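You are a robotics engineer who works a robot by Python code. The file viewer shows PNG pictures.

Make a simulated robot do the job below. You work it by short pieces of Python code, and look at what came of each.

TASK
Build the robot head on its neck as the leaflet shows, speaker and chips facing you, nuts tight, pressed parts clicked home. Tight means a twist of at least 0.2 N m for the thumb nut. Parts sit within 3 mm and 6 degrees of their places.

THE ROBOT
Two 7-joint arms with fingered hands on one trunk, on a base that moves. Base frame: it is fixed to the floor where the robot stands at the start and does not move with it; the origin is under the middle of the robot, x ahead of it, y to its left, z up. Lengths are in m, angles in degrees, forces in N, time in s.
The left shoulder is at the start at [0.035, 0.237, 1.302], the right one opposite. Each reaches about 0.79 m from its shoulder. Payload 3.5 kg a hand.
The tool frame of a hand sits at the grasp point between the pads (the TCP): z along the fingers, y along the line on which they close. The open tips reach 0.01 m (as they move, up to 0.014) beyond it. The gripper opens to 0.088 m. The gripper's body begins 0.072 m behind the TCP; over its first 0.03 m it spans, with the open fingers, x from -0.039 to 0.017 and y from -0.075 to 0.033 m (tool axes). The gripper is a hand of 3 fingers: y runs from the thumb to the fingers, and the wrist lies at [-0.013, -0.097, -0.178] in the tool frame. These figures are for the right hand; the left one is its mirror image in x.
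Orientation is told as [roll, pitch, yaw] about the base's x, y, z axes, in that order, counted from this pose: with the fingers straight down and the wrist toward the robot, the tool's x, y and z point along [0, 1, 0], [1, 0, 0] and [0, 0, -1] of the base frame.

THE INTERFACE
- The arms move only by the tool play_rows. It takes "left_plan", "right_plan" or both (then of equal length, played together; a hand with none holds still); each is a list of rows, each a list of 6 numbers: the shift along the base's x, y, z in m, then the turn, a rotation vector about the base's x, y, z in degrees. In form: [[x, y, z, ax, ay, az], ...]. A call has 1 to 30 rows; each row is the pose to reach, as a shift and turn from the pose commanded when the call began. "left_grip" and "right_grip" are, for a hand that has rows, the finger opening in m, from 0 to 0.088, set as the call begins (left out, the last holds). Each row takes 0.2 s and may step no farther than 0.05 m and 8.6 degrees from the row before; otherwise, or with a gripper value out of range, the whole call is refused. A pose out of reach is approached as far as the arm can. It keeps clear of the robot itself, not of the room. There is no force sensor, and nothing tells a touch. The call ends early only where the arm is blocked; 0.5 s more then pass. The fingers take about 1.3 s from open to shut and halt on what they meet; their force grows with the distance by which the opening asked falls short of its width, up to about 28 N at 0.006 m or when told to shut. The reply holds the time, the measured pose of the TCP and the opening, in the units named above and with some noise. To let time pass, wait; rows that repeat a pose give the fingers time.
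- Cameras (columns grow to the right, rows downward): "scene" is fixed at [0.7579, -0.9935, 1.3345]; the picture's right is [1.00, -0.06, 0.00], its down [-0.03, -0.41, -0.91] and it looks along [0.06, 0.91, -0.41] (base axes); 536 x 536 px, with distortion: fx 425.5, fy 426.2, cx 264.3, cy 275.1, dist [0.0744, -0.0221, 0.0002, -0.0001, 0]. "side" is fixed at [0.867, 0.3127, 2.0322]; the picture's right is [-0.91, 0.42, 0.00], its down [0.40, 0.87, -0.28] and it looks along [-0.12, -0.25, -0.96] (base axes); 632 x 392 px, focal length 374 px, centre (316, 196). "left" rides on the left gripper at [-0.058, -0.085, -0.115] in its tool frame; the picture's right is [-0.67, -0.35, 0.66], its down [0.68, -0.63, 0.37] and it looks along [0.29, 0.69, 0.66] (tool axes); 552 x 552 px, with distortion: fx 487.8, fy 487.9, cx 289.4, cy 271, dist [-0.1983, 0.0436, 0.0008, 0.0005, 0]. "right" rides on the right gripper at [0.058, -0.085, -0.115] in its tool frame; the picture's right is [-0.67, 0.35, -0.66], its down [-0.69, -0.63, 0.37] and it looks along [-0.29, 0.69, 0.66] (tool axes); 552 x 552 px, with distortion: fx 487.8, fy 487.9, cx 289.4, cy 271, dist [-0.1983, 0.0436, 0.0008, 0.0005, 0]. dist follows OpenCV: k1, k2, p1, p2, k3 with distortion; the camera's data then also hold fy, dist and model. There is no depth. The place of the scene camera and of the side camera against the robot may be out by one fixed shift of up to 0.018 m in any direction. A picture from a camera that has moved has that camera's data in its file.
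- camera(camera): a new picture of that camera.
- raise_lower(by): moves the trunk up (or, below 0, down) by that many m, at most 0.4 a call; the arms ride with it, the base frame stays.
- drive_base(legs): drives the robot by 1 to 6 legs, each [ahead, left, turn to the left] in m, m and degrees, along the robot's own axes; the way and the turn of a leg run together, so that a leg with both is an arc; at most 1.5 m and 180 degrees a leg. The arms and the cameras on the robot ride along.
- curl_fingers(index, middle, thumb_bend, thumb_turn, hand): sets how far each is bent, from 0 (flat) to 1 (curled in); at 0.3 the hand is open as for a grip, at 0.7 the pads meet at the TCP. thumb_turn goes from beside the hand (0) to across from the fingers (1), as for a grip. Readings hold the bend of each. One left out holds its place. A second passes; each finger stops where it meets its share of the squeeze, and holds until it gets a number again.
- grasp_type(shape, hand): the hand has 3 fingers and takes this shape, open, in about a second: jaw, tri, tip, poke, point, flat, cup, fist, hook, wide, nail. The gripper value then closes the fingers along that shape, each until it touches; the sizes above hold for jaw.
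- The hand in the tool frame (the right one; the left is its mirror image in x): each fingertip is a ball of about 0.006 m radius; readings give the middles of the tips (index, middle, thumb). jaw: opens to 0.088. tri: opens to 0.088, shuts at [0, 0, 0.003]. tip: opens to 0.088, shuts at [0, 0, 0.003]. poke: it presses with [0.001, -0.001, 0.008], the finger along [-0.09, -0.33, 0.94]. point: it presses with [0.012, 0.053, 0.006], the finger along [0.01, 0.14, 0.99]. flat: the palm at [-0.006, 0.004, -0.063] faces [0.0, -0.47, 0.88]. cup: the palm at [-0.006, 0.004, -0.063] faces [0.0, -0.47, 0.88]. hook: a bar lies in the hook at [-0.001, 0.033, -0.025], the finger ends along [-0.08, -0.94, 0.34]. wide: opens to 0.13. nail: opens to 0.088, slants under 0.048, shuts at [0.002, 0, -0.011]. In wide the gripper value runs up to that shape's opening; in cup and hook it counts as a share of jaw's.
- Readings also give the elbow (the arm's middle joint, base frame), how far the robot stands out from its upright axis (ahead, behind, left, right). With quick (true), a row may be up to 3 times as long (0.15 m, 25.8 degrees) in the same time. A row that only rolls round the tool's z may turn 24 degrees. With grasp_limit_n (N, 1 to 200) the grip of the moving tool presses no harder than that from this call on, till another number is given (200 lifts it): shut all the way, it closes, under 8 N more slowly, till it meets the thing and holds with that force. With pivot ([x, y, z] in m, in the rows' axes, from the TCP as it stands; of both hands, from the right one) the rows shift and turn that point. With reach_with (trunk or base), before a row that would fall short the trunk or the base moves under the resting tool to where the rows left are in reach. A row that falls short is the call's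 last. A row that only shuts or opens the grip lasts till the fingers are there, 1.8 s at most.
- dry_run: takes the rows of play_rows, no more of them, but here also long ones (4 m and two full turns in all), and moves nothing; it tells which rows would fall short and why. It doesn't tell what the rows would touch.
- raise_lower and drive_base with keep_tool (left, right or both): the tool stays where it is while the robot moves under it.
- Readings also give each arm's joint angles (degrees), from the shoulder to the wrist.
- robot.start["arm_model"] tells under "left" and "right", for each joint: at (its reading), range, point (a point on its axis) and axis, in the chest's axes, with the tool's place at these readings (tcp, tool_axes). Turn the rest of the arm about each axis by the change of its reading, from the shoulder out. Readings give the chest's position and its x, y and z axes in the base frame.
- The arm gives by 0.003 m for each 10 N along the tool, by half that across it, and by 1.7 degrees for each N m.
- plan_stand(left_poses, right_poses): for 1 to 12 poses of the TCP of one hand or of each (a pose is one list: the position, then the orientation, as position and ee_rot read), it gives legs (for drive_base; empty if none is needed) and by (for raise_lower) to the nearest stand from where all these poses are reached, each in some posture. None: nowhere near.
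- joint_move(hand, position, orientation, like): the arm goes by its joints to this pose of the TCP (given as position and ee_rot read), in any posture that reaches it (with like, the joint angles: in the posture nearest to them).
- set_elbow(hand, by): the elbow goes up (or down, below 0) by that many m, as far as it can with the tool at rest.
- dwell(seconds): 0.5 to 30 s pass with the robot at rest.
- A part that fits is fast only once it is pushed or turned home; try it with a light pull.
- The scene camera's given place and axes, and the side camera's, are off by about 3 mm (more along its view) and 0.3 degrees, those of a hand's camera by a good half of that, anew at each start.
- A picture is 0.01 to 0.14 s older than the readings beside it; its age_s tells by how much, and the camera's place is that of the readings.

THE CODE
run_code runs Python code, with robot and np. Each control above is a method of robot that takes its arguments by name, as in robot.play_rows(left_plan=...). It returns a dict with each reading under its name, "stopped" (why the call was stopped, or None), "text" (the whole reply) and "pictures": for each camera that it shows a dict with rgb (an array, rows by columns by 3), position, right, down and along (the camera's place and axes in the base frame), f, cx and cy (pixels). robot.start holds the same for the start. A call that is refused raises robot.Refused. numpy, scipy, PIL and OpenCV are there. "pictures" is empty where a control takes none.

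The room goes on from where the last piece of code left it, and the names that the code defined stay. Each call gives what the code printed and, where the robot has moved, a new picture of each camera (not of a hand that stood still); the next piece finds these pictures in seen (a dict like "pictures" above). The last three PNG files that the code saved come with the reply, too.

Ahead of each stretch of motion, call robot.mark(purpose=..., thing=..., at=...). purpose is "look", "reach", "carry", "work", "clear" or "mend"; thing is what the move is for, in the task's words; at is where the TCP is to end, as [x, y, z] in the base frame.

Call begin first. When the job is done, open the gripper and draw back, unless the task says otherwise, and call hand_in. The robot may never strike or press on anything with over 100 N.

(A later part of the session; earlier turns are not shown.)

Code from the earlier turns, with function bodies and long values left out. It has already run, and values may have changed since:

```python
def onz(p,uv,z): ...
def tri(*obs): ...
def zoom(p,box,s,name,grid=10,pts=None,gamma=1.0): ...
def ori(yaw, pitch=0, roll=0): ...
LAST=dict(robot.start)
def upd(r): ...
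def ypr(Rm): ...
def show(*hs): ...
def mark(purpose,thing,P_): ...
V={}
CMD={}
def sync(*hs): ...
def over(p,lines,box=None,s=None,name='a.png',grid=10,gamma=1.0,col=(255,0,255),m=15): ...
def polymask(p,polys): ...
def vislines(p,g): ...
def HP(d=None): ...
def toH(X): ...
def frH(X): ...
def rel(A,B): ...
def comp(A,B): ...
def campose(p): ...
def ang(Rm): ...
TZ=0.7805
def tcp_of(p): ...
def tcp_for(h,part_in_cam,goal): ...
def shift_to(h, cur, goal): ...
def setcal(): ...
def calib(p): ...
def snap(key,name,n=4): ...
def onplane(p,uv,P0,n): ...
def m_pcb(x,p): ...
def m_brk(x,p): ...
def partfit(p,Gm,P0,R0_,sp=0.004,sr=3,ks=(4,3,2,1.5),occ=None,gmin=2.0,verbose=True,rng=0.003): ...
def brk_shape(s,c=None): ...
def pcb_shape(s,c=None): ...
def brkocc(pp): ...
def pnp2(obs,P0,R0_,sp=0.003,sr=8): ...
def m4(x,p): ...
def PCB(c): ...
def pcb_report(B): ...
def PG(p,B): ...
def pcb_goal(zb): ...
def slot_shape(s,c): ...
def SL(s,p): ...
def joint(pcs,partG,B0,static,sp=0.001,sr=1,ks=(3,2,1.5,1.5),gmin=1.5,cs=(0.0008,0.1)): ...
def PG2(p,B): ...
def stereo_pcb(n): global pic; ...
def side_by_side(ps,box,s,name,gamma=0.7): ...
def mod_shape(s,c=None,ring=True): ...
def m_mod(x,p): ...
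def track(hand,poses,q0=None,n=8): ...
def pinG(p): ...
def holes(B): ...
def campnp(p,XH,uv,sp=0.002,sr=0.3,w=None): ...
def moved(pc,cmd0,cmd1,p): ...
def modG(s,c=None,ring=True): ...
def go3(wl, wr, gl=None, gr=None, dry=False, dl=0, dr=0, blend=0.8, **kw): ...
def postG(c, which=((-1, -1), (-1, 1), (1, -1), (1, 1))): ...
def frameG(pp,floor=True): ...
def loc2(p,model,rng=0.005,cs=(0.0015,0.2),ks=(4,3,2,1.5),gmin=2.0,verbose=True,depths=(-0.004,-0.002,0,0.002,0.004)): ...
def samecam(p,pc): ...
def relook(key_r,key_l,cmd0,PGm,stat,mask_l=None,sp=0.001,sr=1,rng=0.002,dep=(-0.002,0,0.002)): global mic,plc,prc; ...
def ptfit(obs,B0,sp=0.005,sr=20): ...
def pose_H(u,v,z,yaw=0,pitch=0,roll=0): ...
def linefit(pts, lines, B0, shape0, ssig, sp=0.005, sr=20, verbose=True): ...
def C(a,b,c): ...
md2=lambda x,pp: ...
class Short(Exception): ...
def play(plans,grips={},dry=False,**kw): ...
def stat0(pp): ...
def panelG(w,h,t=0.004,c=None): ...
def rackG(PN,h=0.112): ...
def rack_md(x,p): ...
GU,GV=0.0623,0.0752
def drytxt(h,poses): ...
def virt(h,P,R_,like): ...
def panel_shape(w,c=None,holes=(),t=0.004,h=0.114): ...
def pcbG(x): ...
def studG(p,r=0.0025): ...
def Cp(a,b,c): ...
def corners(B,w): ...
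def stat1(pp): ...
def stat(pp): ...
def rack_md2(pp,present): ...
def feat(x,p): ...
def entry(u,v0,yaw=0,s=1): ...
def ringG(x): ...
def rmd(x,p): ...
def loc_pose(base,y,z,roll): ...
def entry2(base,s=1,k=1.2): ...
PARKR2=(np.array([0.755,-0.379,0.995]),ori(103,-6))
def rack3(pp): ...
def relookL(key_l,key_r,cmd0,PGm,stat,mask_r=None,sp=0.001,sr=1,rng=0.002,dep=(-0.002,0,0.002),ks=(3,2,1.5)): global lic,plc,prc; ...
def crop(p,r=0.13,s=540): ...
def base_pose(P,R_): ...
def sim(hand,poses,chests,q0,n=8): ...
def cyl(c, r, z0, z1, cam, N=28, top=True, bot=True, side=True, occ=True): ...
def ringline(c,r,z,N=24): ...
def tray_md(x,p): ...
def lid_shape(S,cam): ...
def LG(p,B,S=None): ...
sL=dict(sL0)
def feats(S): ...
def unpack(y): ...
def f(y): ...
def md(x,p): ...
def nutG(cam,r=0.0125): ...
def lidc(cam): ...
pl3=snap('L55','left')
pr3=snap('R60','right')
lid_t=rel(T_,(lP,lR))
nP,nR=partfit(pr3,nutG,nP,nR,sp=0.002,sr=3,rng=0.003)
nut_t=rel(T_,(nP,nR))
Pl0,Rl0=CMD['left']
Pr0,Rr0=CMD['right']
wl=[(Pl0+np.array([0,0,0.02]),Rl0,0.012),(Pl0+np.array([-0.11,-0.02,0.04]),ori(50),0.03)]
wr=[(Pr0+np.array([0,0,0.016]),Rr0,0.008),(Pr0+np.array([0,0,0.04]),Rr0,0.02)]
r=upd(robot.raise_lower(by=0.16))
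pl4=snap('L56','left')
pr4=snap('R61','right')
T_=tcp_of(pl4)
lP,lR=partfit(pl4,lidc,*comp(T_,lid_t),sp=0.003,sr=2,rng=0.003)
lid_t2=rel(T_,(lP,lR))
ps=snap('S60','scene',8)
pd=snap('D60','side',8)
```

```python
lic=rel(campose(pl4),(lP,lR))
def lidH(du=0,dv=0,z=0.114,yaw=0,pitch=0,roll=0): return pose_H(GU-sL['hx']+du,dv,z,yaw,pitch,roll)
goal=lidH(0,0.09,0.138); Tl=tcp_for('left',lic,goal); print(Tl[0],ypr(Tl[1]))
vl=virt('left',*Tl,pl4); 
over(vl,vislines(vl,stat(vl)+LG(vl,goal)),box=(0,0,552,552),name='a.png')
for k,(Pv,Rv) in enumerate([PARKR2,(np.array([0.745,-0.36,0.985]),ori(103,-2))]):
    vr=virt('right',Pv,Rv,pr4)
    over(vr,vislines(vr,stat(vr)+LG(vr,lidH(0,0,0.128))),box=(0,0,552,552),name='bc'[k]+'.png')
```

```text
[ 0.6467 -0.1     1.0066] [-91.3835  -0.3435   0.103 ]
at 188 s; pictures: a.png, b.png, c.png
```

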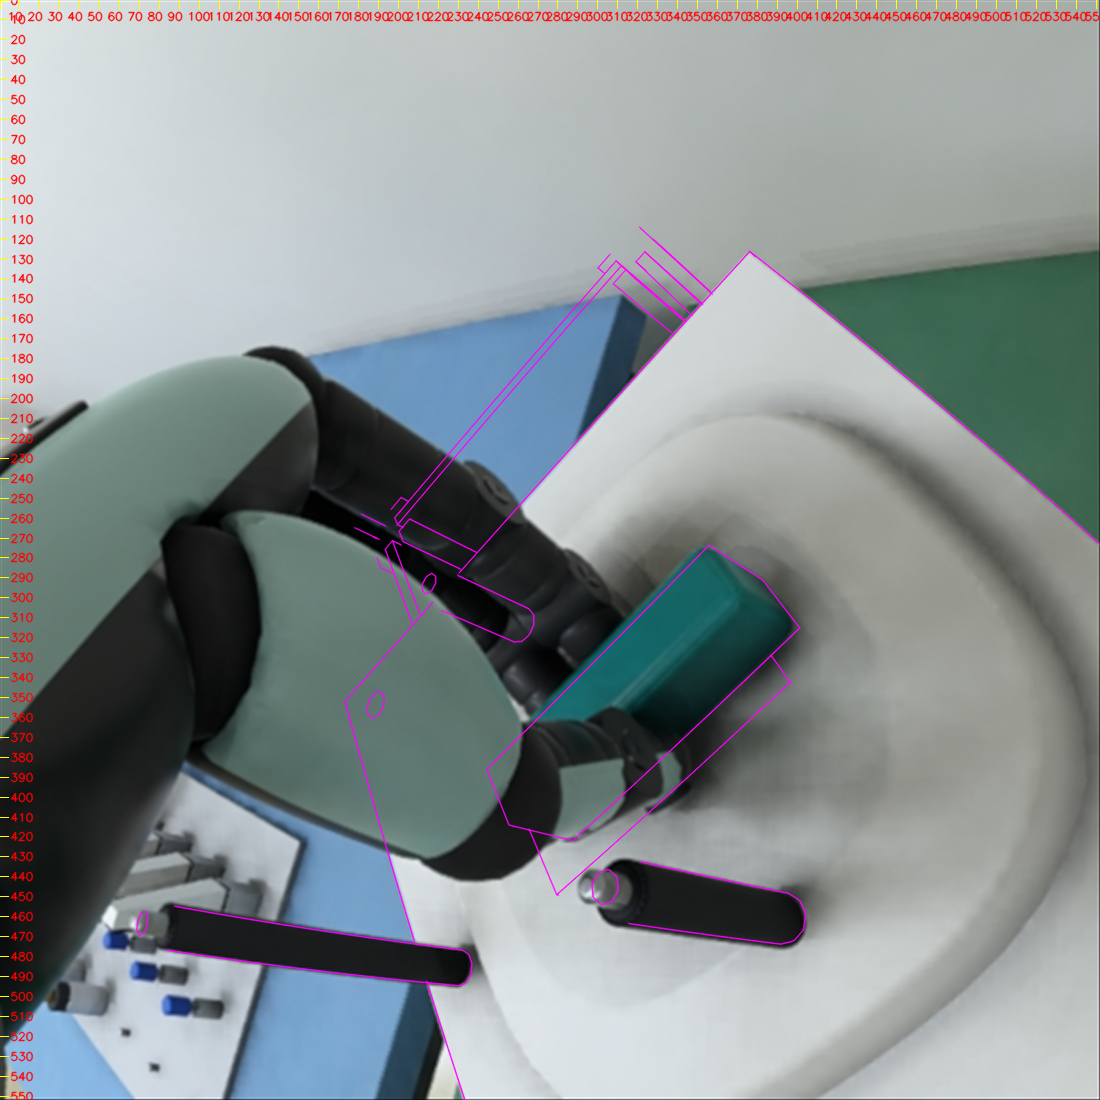

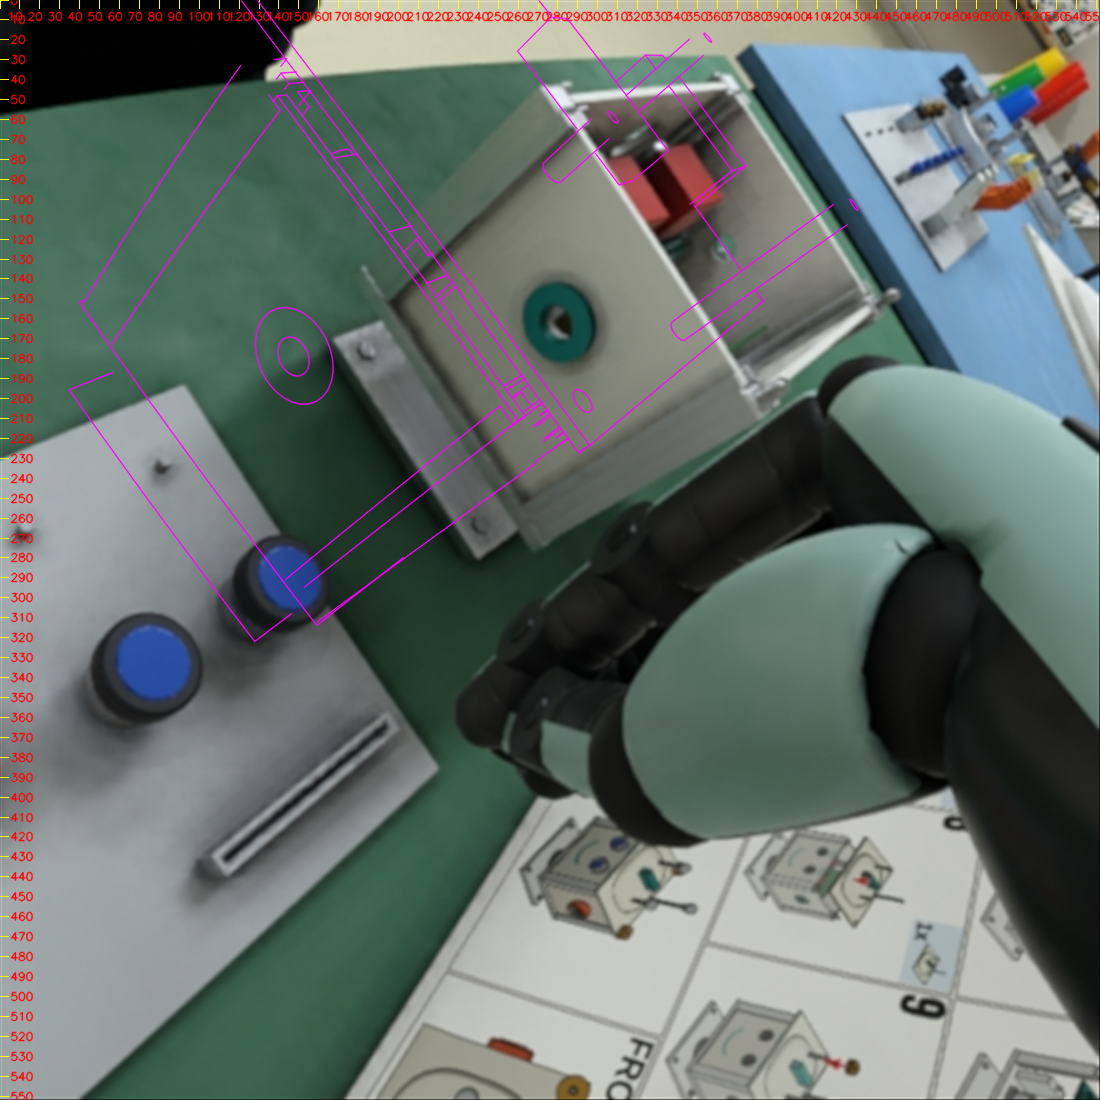

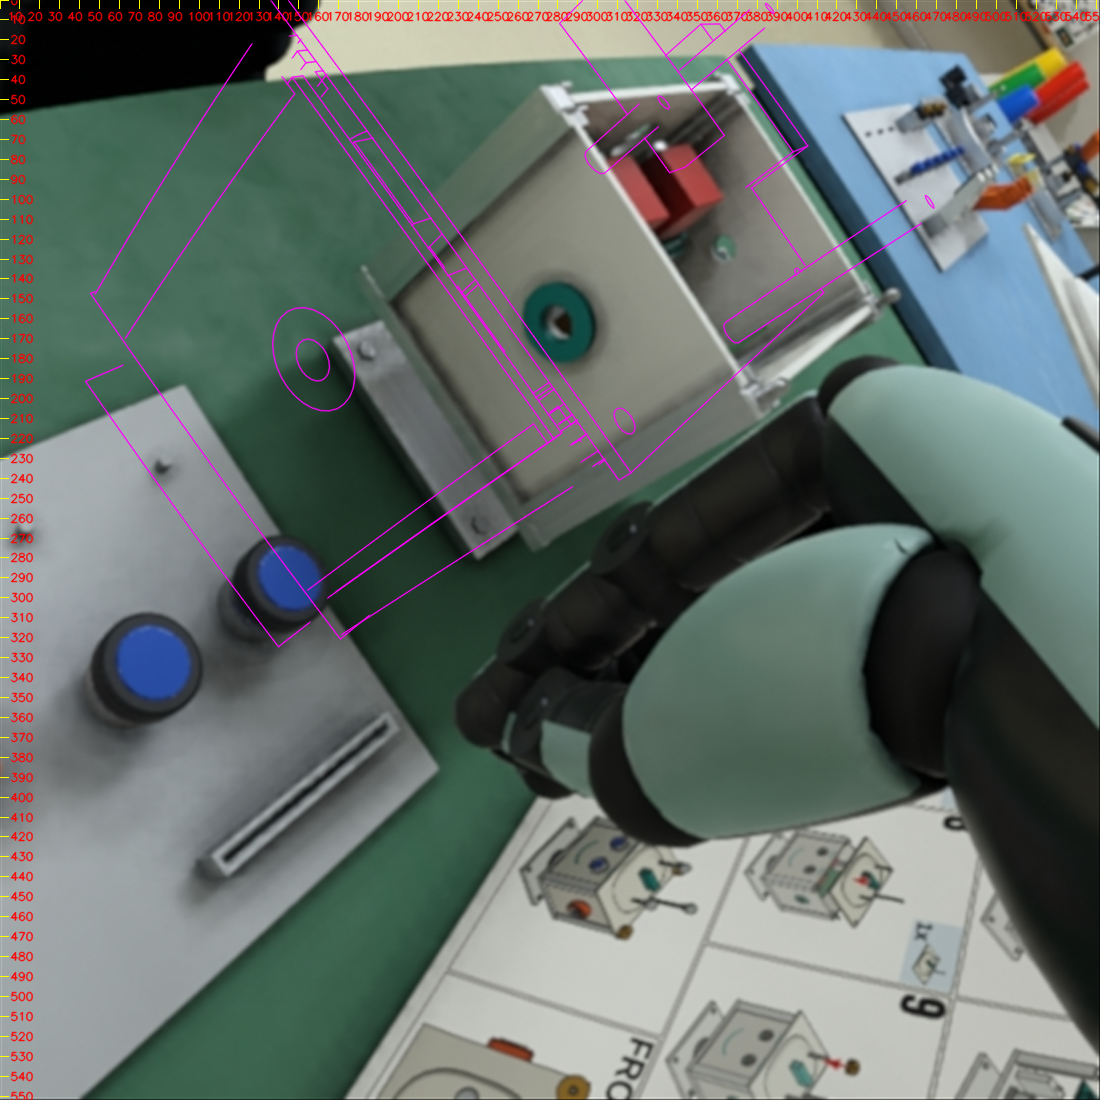

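```python
goal=lidH(0,0.10,0.137); Tl=tcp_for('left',lic,goal)
Pl0,Rl0=CMD['left']
wl=[(np.array([0.76,0.10,1.015]),ori(-15)),(np.array([0.68,-0.02,1.015]),ori(-70)),(Tl[0],Tl[1],0.03)]
wr=[(np.array([0.735,-0.41,0.99]),ori(108,-3),0.02)]
r=go3(wl,wr,gr=0.012,dry=True); assert 'every row' in r['text']
mark('carry','lid',frH(np.array([-0.009,0,0.145])))
r=go3(wl,wr,gr=0.012)
pl=snap('L57','left'); pr=snap('R62','right')
T_=tcp_of(pl); lP,lR=partfit(pl,lidc,*comp(campose(pl),lic),sp=0.002,sr=1.5,rng=0.002)
lid_t3=rel(T_,(lP,lR)); print('lid in tool',lid_t3[0]*1000,ang(lR),ypr(T_[1]), ang(lid_t2[1].T@lid_t3[1]))
lic=rel(campose(pl),(lP,lR))
over(pl,vislines(pl,stat(pl)+LG(pl,(lP,lR))),box=(150,0,552,400),name='a.png',gamma=1.0)
over(pr,vislines(pr,stat(pr)+LG(pr,(lP,lR))),box=(100,0,552,320),name='b.png',gamma=1.0)
```

```text
every row is in reach
left fingertips at the last pose, as now bent (base frame): [[0.643, 0.086, 1.005], [0.656, 0.089, 1.005], [0.642, 0.106, 1.006]]
right fingertips at the last pose, as now bent (base frame): [[0.816, -0.189, 0.99], [0.828, -0.18, 0.99], [0.821, -0.184, 0.992]]
21 rows
left [ 0.644  -0.0909  1.0083] ypr [-91.4  -0.9  -0.2] open 0.007 q [65.8, 52.9, -43.8, 105.6, 125.8, -87.7, -6.3] elb [0.494 0.233 1.114]
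right [ 0.7342 -0.4129  0.9924] ypr [107.8  -2.9   0.2] open 0.0102 q [68.1, 53.5, -42.1, 68.1, 151.4, -116.0, -40.1] elb [ 0.506 -0.596  1.123]
t 193.0 base [ 0.1955 -0.1846] 0.6 chest [ 0.206  -0.1851  1.1694]
fit [-0.0005  0.0009  0.0007 -0.6688 -0.6512  1.3233] sd [0.     0.0001 0.0001 0.0821 0.0862 0.0405]
[(71, 0.29)]
lid in tool [ 3.9697 -1.5624 30.4593] [ 1.5  -0.4  -1.28] [-91.4914  -0.9482  -0.1222] [ 1.32 -0.66 -0.68]
at 193 s; pictures: scene, right, left, side, a.png, b.png
```

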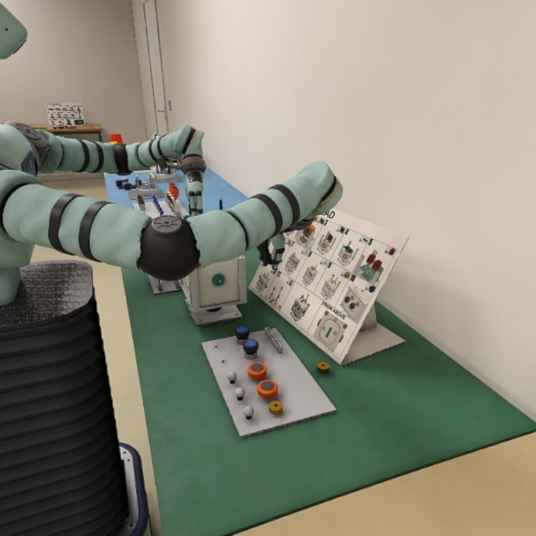

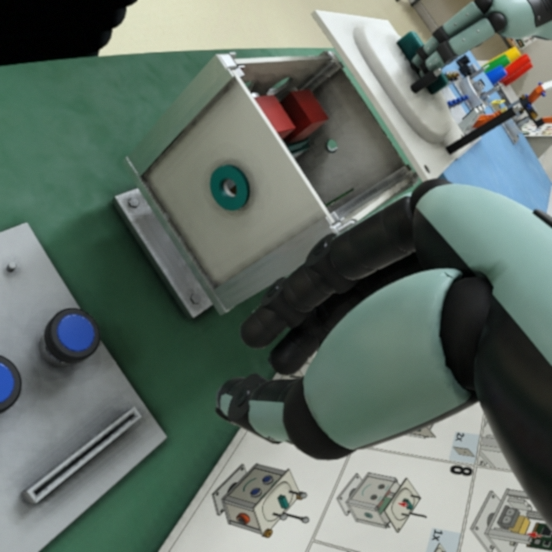

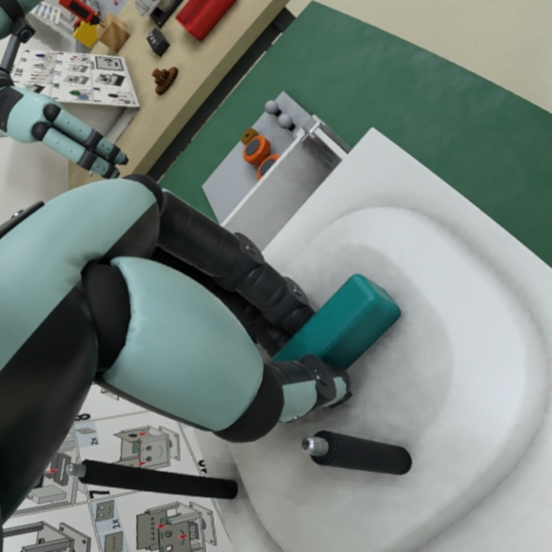

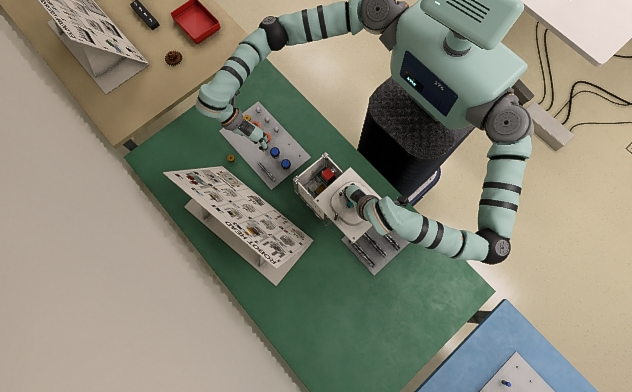

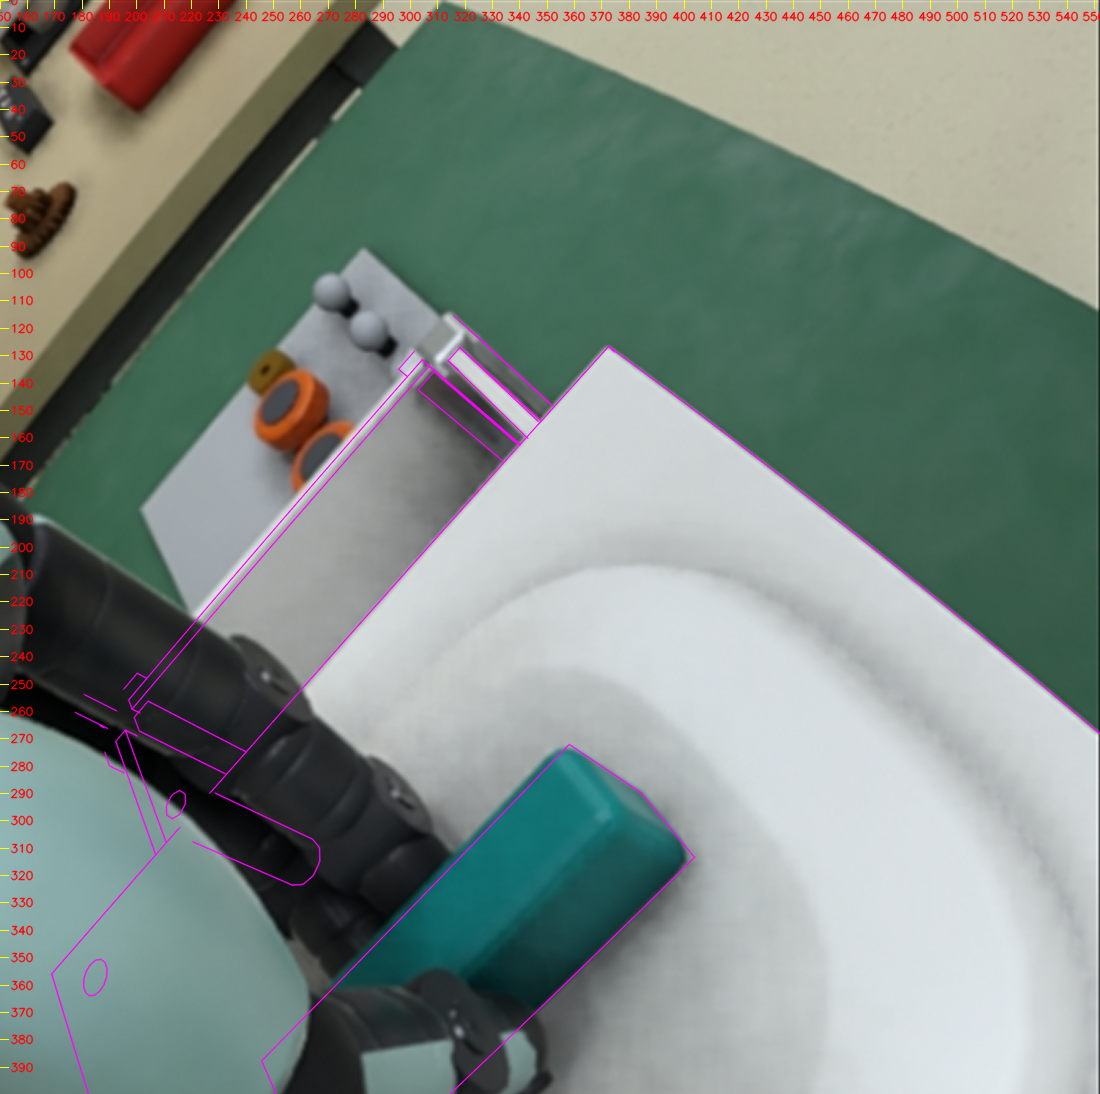

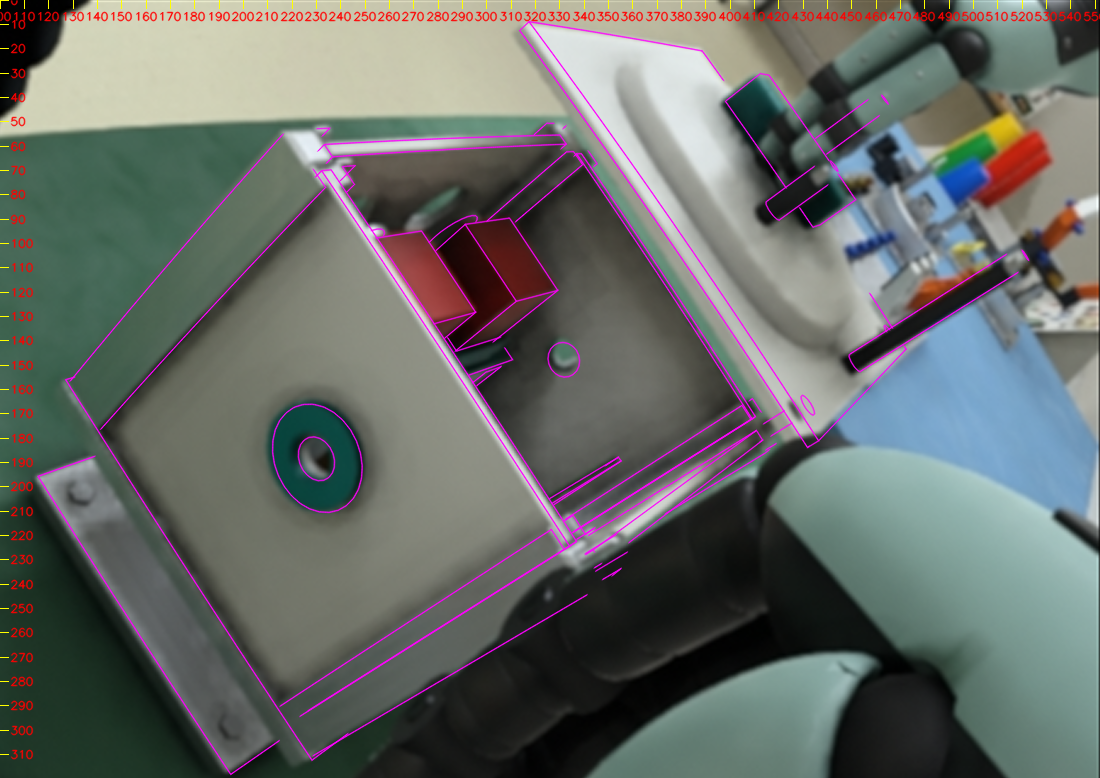

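```python
B=(lP,lR)
pr['mask']=polymask(pr,[[(405,0),(552,0),(552,70),(440,95),(408,85),(415,55)]])
prc=loc2(pr,lambda pp:stat(pp)+LG(pp,B).only_occ(),rng=0.003)
plc=loc2(pl,lambda pp:stat(pp)+LG(pp,comp(campose(pp),lic)).only_occ(),rng=0.002,depths=(0,))
B=comp(campose(plc),lic); print('by the hand',toH(B[0]),ang(HP()[1].T@B[1]))
Br=partfit(prc,lidc,*B,sp=0.003,sr=1.5,rng=0.003); print('right only',toH(Br[0]),ang(HP()[1].T@Br[1]))
B,(prc,plc)=joint([prc,plc],lambda pp,B:LG(pp,B),((B[0]+Br[0])/2,Br[1]),stat,sp=0.002,sr=1,ks=(4,3,2,1.5,1.5),cs=(0.0012,0.15))
print('joint',toH(B[0]),ang(HP()[1].T@B[1]))
over(plc,vislines(plc,stat(plc)+LG(plc,B)),box=(200,90,420,290),name='a.png',gamma=1.0)
over(prc,vislines(prc,stat(prc)+LG(prc,B)),box=(200,0,530,250),name='b.png',gamma=1.0)
```

```text
right cam shift [0.8 0.3 1.5] in tool [-0.8  0.1 -1.5] rot [-0.11 -0.13  0.01] score 0.79
left cam shift [ 0.4 -0.5 -1.4] in tool [0.4 0.5 1.4] rot [ 0.02  0.11 -0.23] score 0.85
by the hand [-0.0068  0.1017  0.1396] [ 1.31 -0.16 -1.26]
fit [ 0.0009 -0.0011  0.001   0.5131  0.7408 -0.0292] sd [0.0001 0.0004 0.0001 0.0741 0.0623 0.1193]
[(135, 0.2)]
right only [-0.0065  0.1003  0.1397] [ 1.28  0.57 -0.73]
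fit [ 0.0001 -0.0003 -0.0001 -0.0053 -0.0707 -0.0101] sd [0.0001 0.0002 0.0001 0.0574 0.0607 0.0549]
[(754, 0.37), (176, 0.24)]
  cam 0 [-0.1  0.1  0.1] [-0.02 -0.04  0.01]
  cam 1 [ 0.8 -1.1  0.1] [ 0.1   0.18 -0.05]
joint [-0.0066  0.1006  0.1396] [ 1.27  0.49 -0.74]
at 193 s; pictures: a.png, b.png
```

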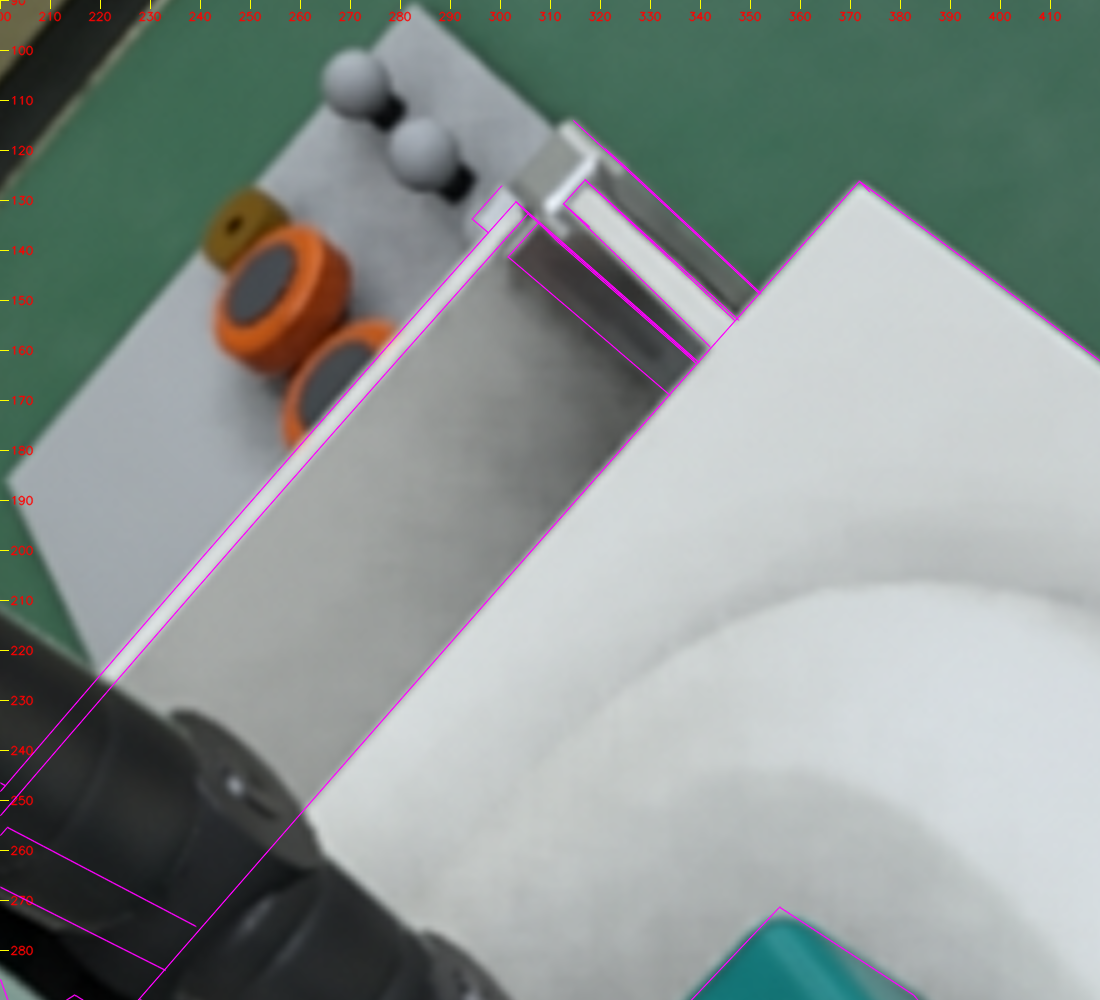

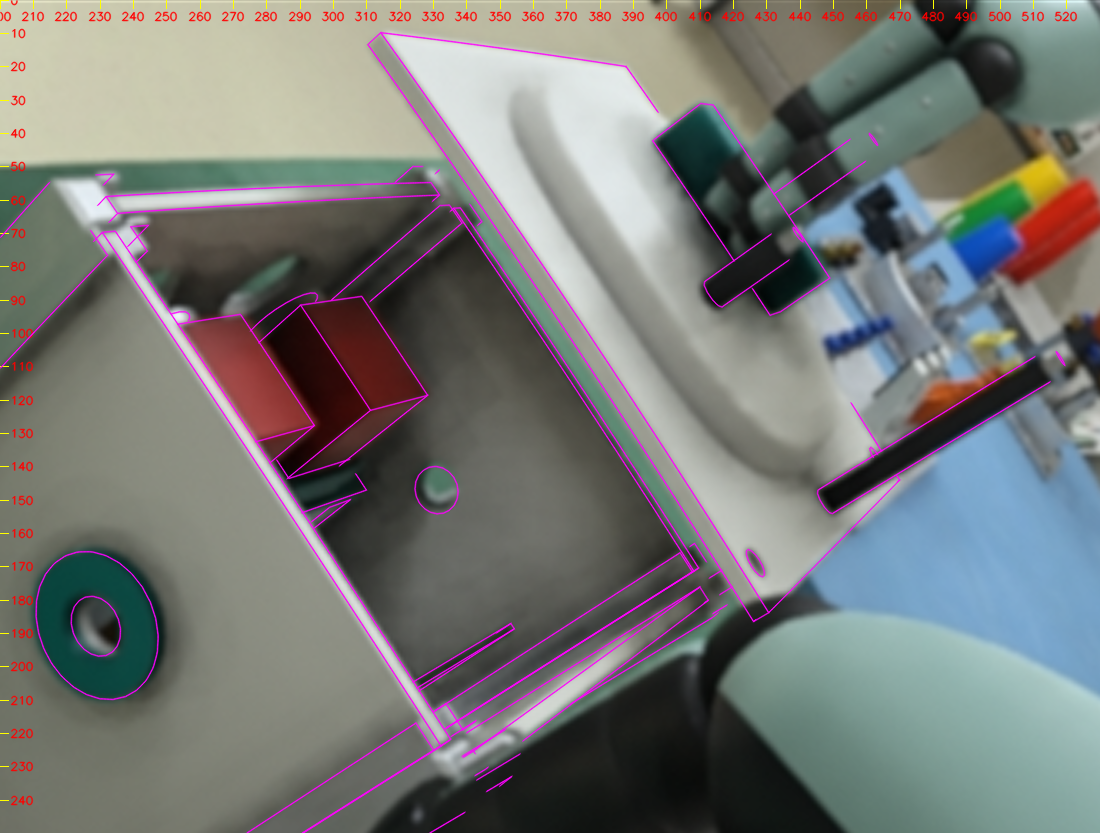

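```python
goal=lidH(0,0,0.129); cmd0=CMD['left']; cmdr0=CMD['right']; lic=rel(campose(plc),B)
T1=shift_to('left',B,lidH(0,0.02,0.134)); T2=shift_to('left',B,goal)
wl=[(T1[0],T1[1],0.03),(T2[0],T2[1],0.012)]
wr=[(np.array([0.752,-0.40,0.99]),ori(106,-5),0.008)]
r=go3(wl,wr,dry=True); assert 'every row' in r['text']
r=go3(wl,wr)
pl=snap('L58','left'); pr=snap('R63','right')
plm=moved(plc,cmd0,CMD['left'],pl); prm=moved(prc,cmdr0,CMD['right'],pr)
lP,lR=partfit(plm,lidc,*comp(campose(plm),lic),sp=0.002,sr=1.5,rng=0.002); B=(lP,lR)
print('by hand',toH(B[0]),ang(HP()[1].T@B[1]))
prc=loc2(prm,lambda pp:stat(pp)+LG(pp,B).only_occ(),rng=0.003)
Br=partfit(prc,lidc,*B,sp=0.003,sr=1.5,rng=0.003); print('right only',toH(Br[0]),ang(HP()[1].T@Br[1]))
over(plm,vislines(plm,stat(plm)+LG(plm,B)),box=(0,0,552,552),name='a.png',gamma=1.0)
over(prc,vislines(prc,stat(prc)+LG(prc,Br)),box=(100,0,480,300),name='b.png',gamma=1.0)
```

```text
every row is in reach
left fingertips at the last pose, as now bent (base frame): [[0.674, -0.009, 0.994], [0.686, -0.007, 0.994], [0.672, 0.011, 0.995]]
right fingertips at the last pose, as now bent (base frame): [[0.823, -0.164, 0.989], [0.835, -0.157, 0.99], [0.841, -0.183, 0.988]]
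6 rows
left [ 0.6485 -0.1919  0.9973] ypr [-92.5   0.1   0.4] open 0.0064 q [73.7, 37.6, -51.2, 98.6, 115.7, -84.7, 0.5] elb [0.535 0.155 1.106]
right [ 0.7526 -0.4031  0.9916] ypr [105.9  -5.1   0.1] open 0.0102 q [69.8, 50.3, -41.9, 62.0, 151.1, -115.8, -41.3] elb [ 0.512 -0.58   1.123]
t 194.7 base [ 0.1955 -0.1846] 0.6 chest [ 0.2059 -0.1858  1.1683]
fit [-0.0018  0.0018  0.0031  0.3334  0.4689 -0.6128] sd [0.0001 0.0001 0.0001 0.0792 0.1001 0.0735]
[(47, 0.31)]
by hand [-0.0047  0.0037  0.131 ] [-0.61  0.47  0.33]
right cam shift [-0.1 -1.5 -3.3] in tool [ 0.5 -1.7  3.1] rot [ 0.45  0.41 -0.01] score 0.69
fit [ 0.0024 -0.0035  0.0012  0.0103 -0.2962 -1.8764] sd [0.0001 0.0004 0.0001 0.0741 0.0658 0.1068]
[(136, 0.42)]
right only [-0.0033 -0.001   0.1294] [-2.49  0.17  0.35]
at 195 s; pictures: scene, right, left, side, a.png, b.png
```

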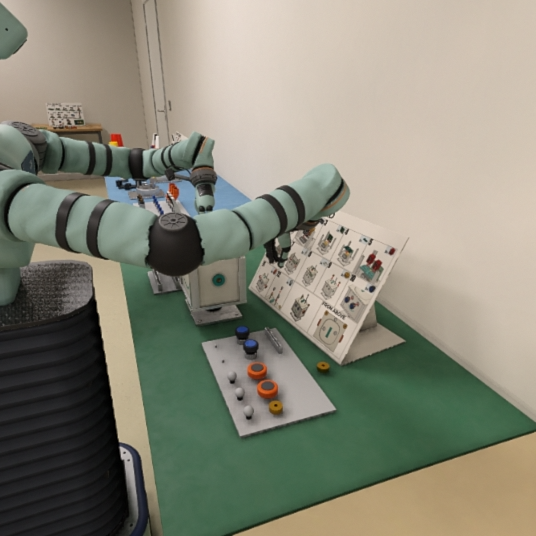

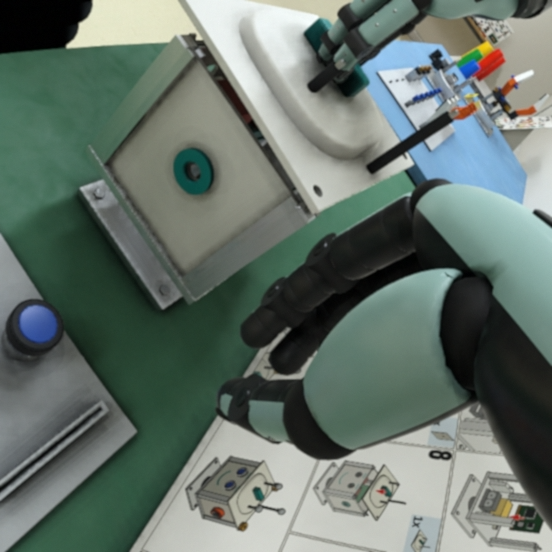

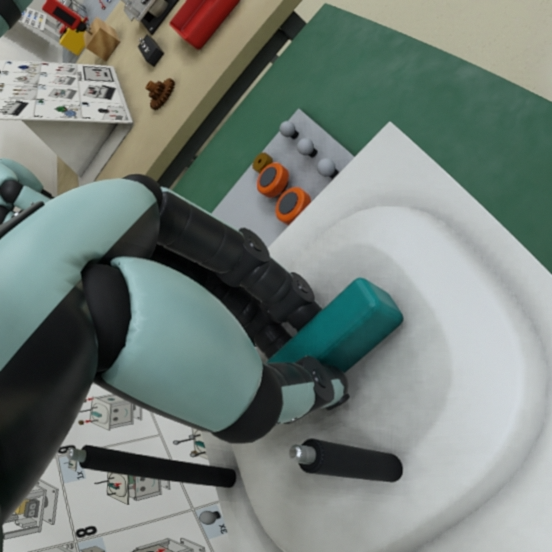

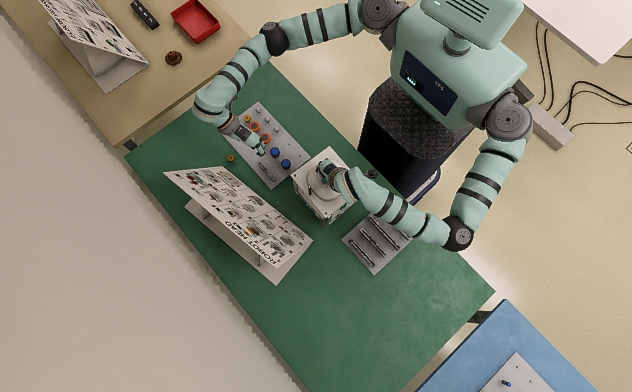

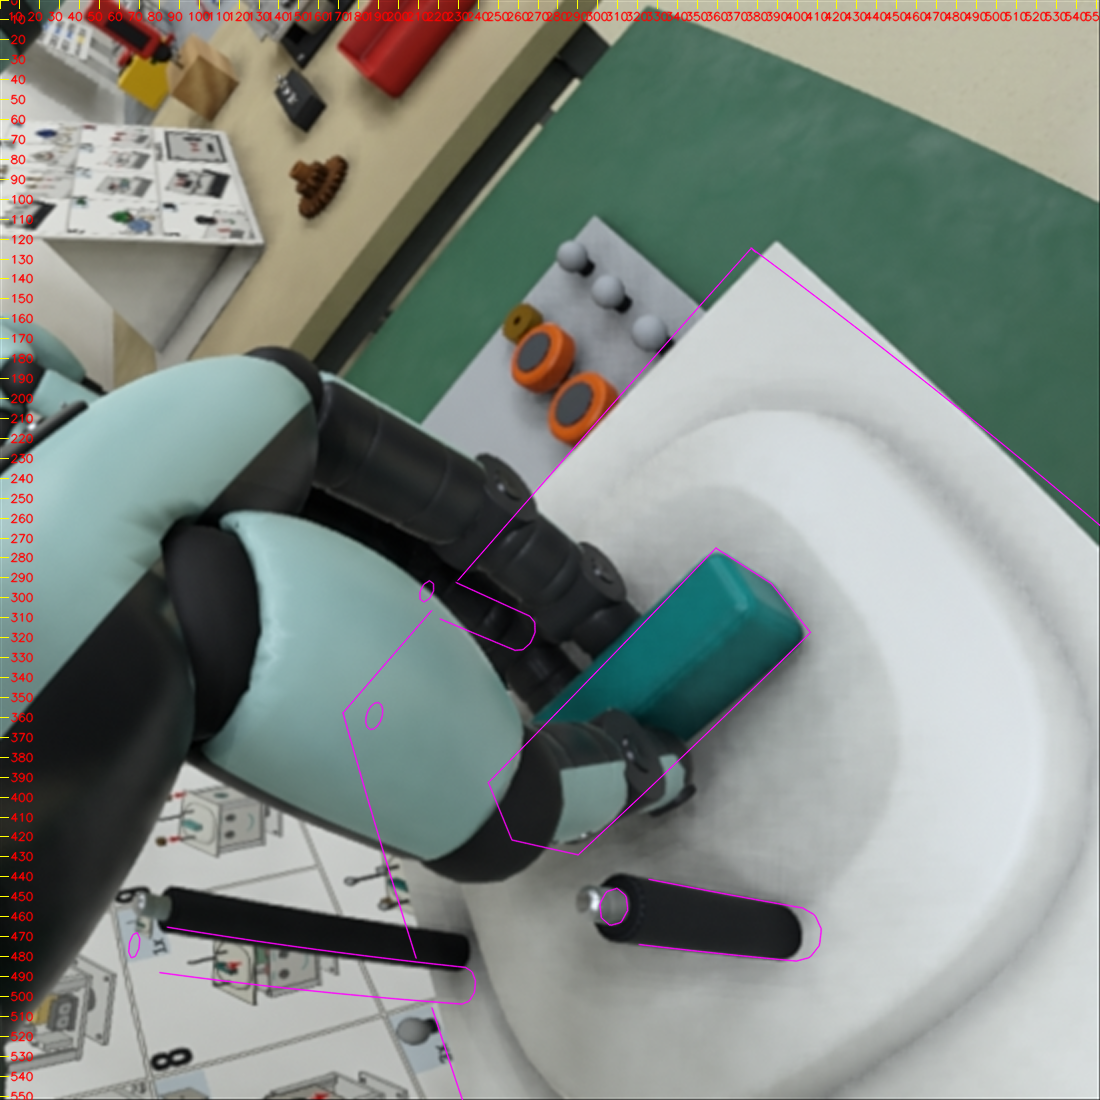

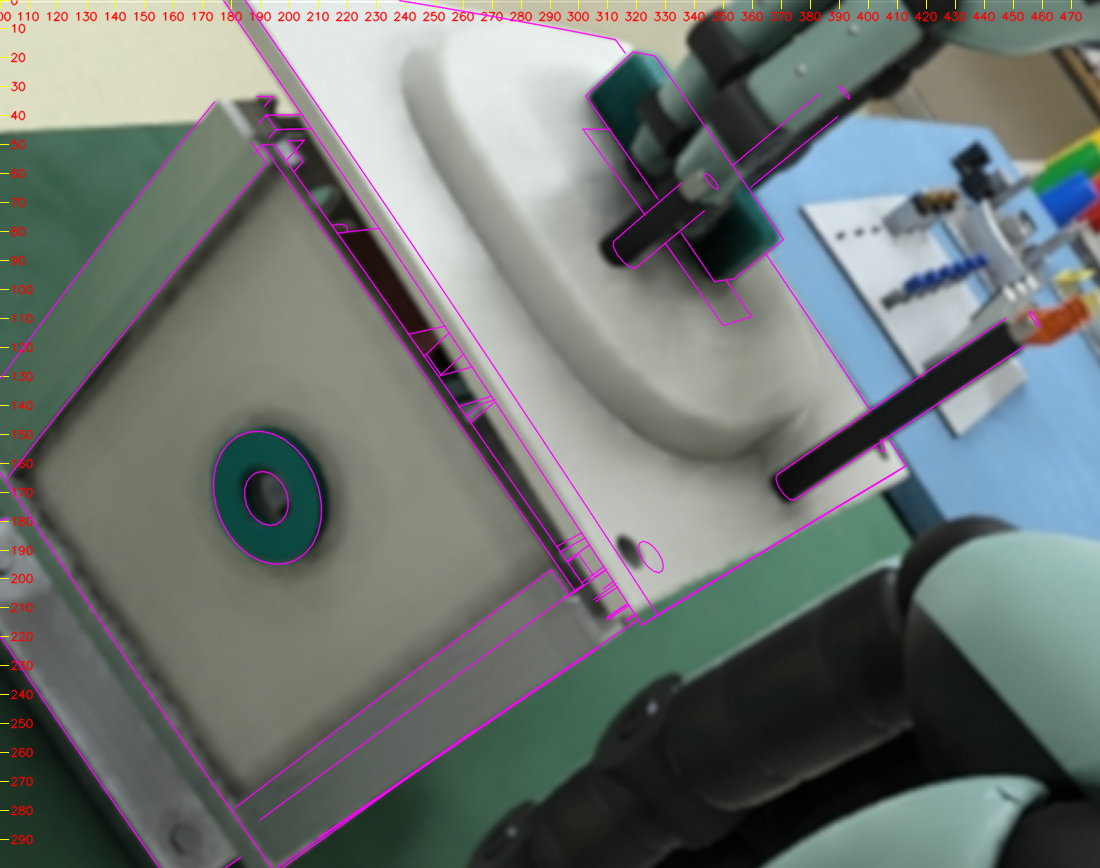

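```python
for k in ['L55','L56','L57','L58']: print(k,(V[k]['tips']*1000).round(1).tolist(),V[k]['open'])
print({k:v for k,v in LAST.items() if 'left' in k})
F=feats(sL)
zoom(pl,(280,100,552,500),2.7,'a.png')
zoom(pr,(280,140,420,240),8,'b.png')
```

```text
L55 [[-4.4, 10.3, 3.5], [9.6, 9.7, 3.0], [0.0, -10.7, 1.6]] 0.007
L56 [[-4.4, 10.3, 3.5], [9.6, 9.7, 3.0], [0.0, -10.7, 1.6]] 0.007
L57 [[-3.8, 9.2, 3.3], [8.1, 8.7, 2.8], [-1.4, -11.2, 1.5]] 0.007
L58 [[-7.0, 8.9, 3.3], [9.0, 10.2, 2.8], [0.0, -11.5, 1.6]] 0.0064
{'left_position': [0.6763, 0.0002, 0.9973], 'left_ee_rot': [0.4, 0.1, -76.0], 'left_opening': 0.0064, 'left_shape': 'jaw', 'left_bend': [0.68, 0.67, 0.65, 1.0], 'left_fingertips': [[-0.007, 0.0089, 0.0033], [0.009, 0.0102, 0.0028], [0.0, -0.0115, 0.0016]], 'left_joint angles': [73.7, 37.6, -51.2, 98.6, 115.7, -84.7, 0.5], 'left_elbow': [0.4693, 0.3003, 1.1057], 'trunk travel left (down, up)': [-0.246, 0.209], "left joints allow a turn about the tool's z of": [70.0, -150.0]}
at 195 s; pictures: a.png, b.png
```

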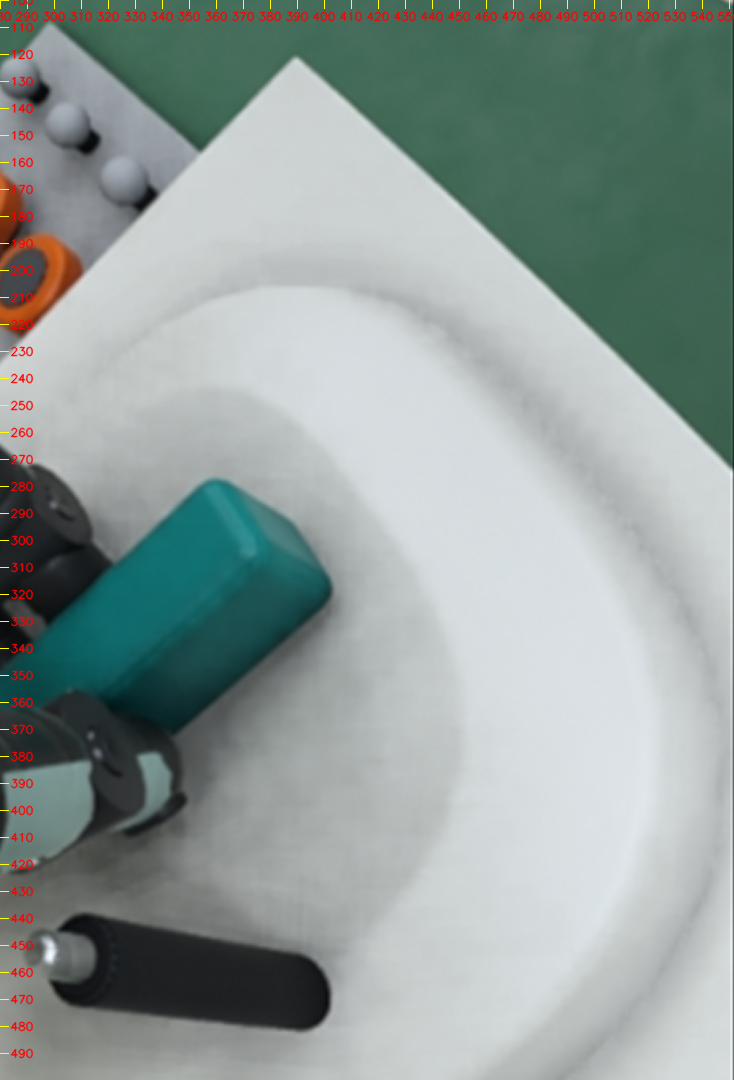

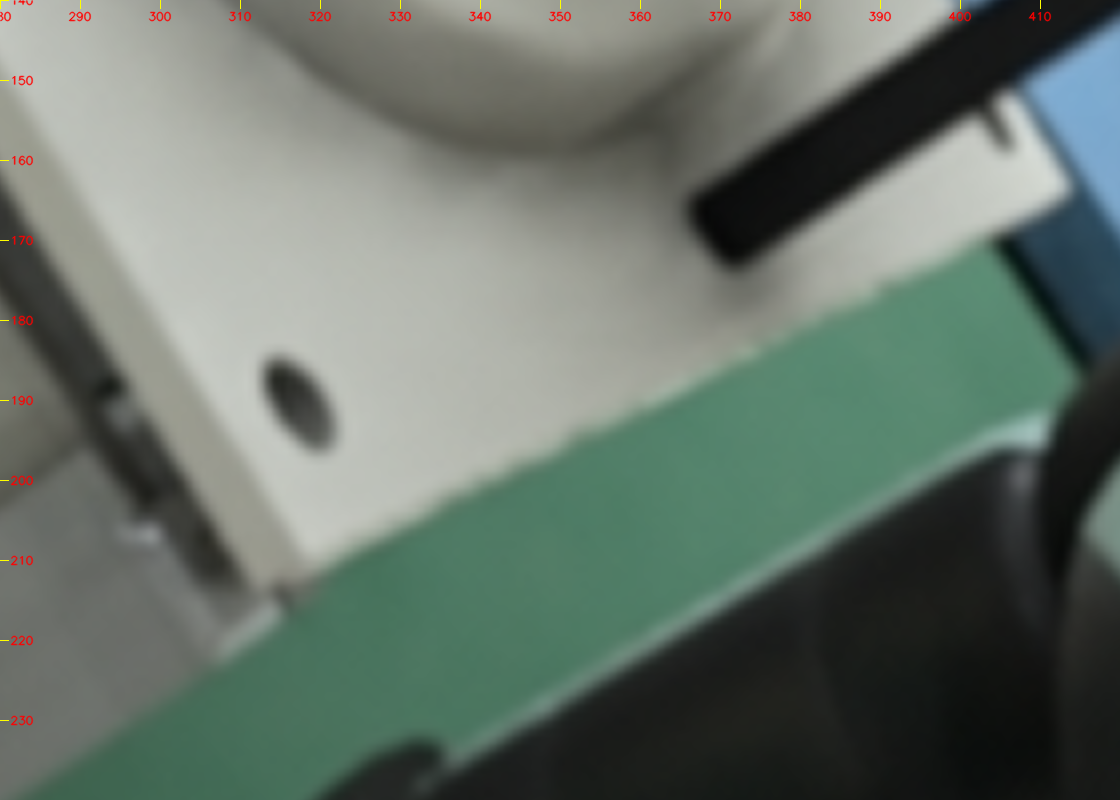

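```python
F=feats(sL)
Bl=ptfit([(plm,F['cfl'],(390,121)),(plm,F['t1'],(295,451.5)),(plm,F['tt'],(70,453)),(plm,F['tb'],(229.5,478)),(plm,F['b1'],(393,467.5))],lidH(0,0,0.129),sp=0.002,sr=3)
Bl=partfit(plm,lidc,*Bl,sp=0.002,sr=1.5,rng=0); print('by hand',toH(Bl[0]),ang(HP()[1].T@Bl[1]))
pr['mask']=polymask(pr,[[(335,0),(552,0),(552,30),(400,45),(355,75),(335,70),(320,60),(318,40)]]); prm['mask']=pr['mask']
prc=loc2(prm,lambda pp:stat(pp)+LG(pp,Bl).only_occ(),rng=0.003)
Br=ptfit([(prc,F['hl'],(317.3,190.3)),(prc,F['cnl'],(319,211.5)),(prc,F['cnr'],(414,163.5)),(prc,F['tb'],(370.5,168)),(prc,F['b2'],(313,87))],Bl,sp=0.002,sr=1.5)
Br=partfit(prc,lidc,*Br,sp=0.002,sr=1.5,rng=0); print('right only',toH(Br[0]),ang(HP()[1].T@Br[1]))
over(plm,vislines(plm,LG(plm,Bl)),box=(0,0,552,552),name='a.png',gamma=1.0)
over(prc,vislines(prc,stat(prc)+LG(prc,Br)),box=(70,0,480,320),name='b.png',gamma=1.0)
```

```text
res [ 0.7 -0.7  1.1 -0.2 -0.1  0.3  0.6  1.1 -2.2 -0.3]
fit [ 0.0005 -0.0007 -0.0006 -0.688  -0.3978 -0.1349] sd [0.     0.0001 0.0001 0.0859 0.0943 0.0436]
[(72, 0.23)]
by hand [-0.004   0.0001  0.1288] [-4.56  0.22  0.37]
right cam shift [ 0.4 -1.1 -3.2] in tool [-0.1 -1.4  3.1] rot [ 0.52  0.32 -0.1 ] score 0.73
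res [ 0.6  0.5 -0.1 -0.8  0.5 -0.4 -1.1  0.8 -0.  -0. ]
fit [ 0.0003 -0.0015 -0.0001 -0.3239 -0.2644 -0.1856] sd [0.0001 0.0003 0.0001 0.0555 0.0522 0.0493]
[(193, 0.3)]
right only [-0.0035 -0.0022  0.1294] [-4.37  0.64  1.07]
at 195 s; pictures: a.png, b.png
```

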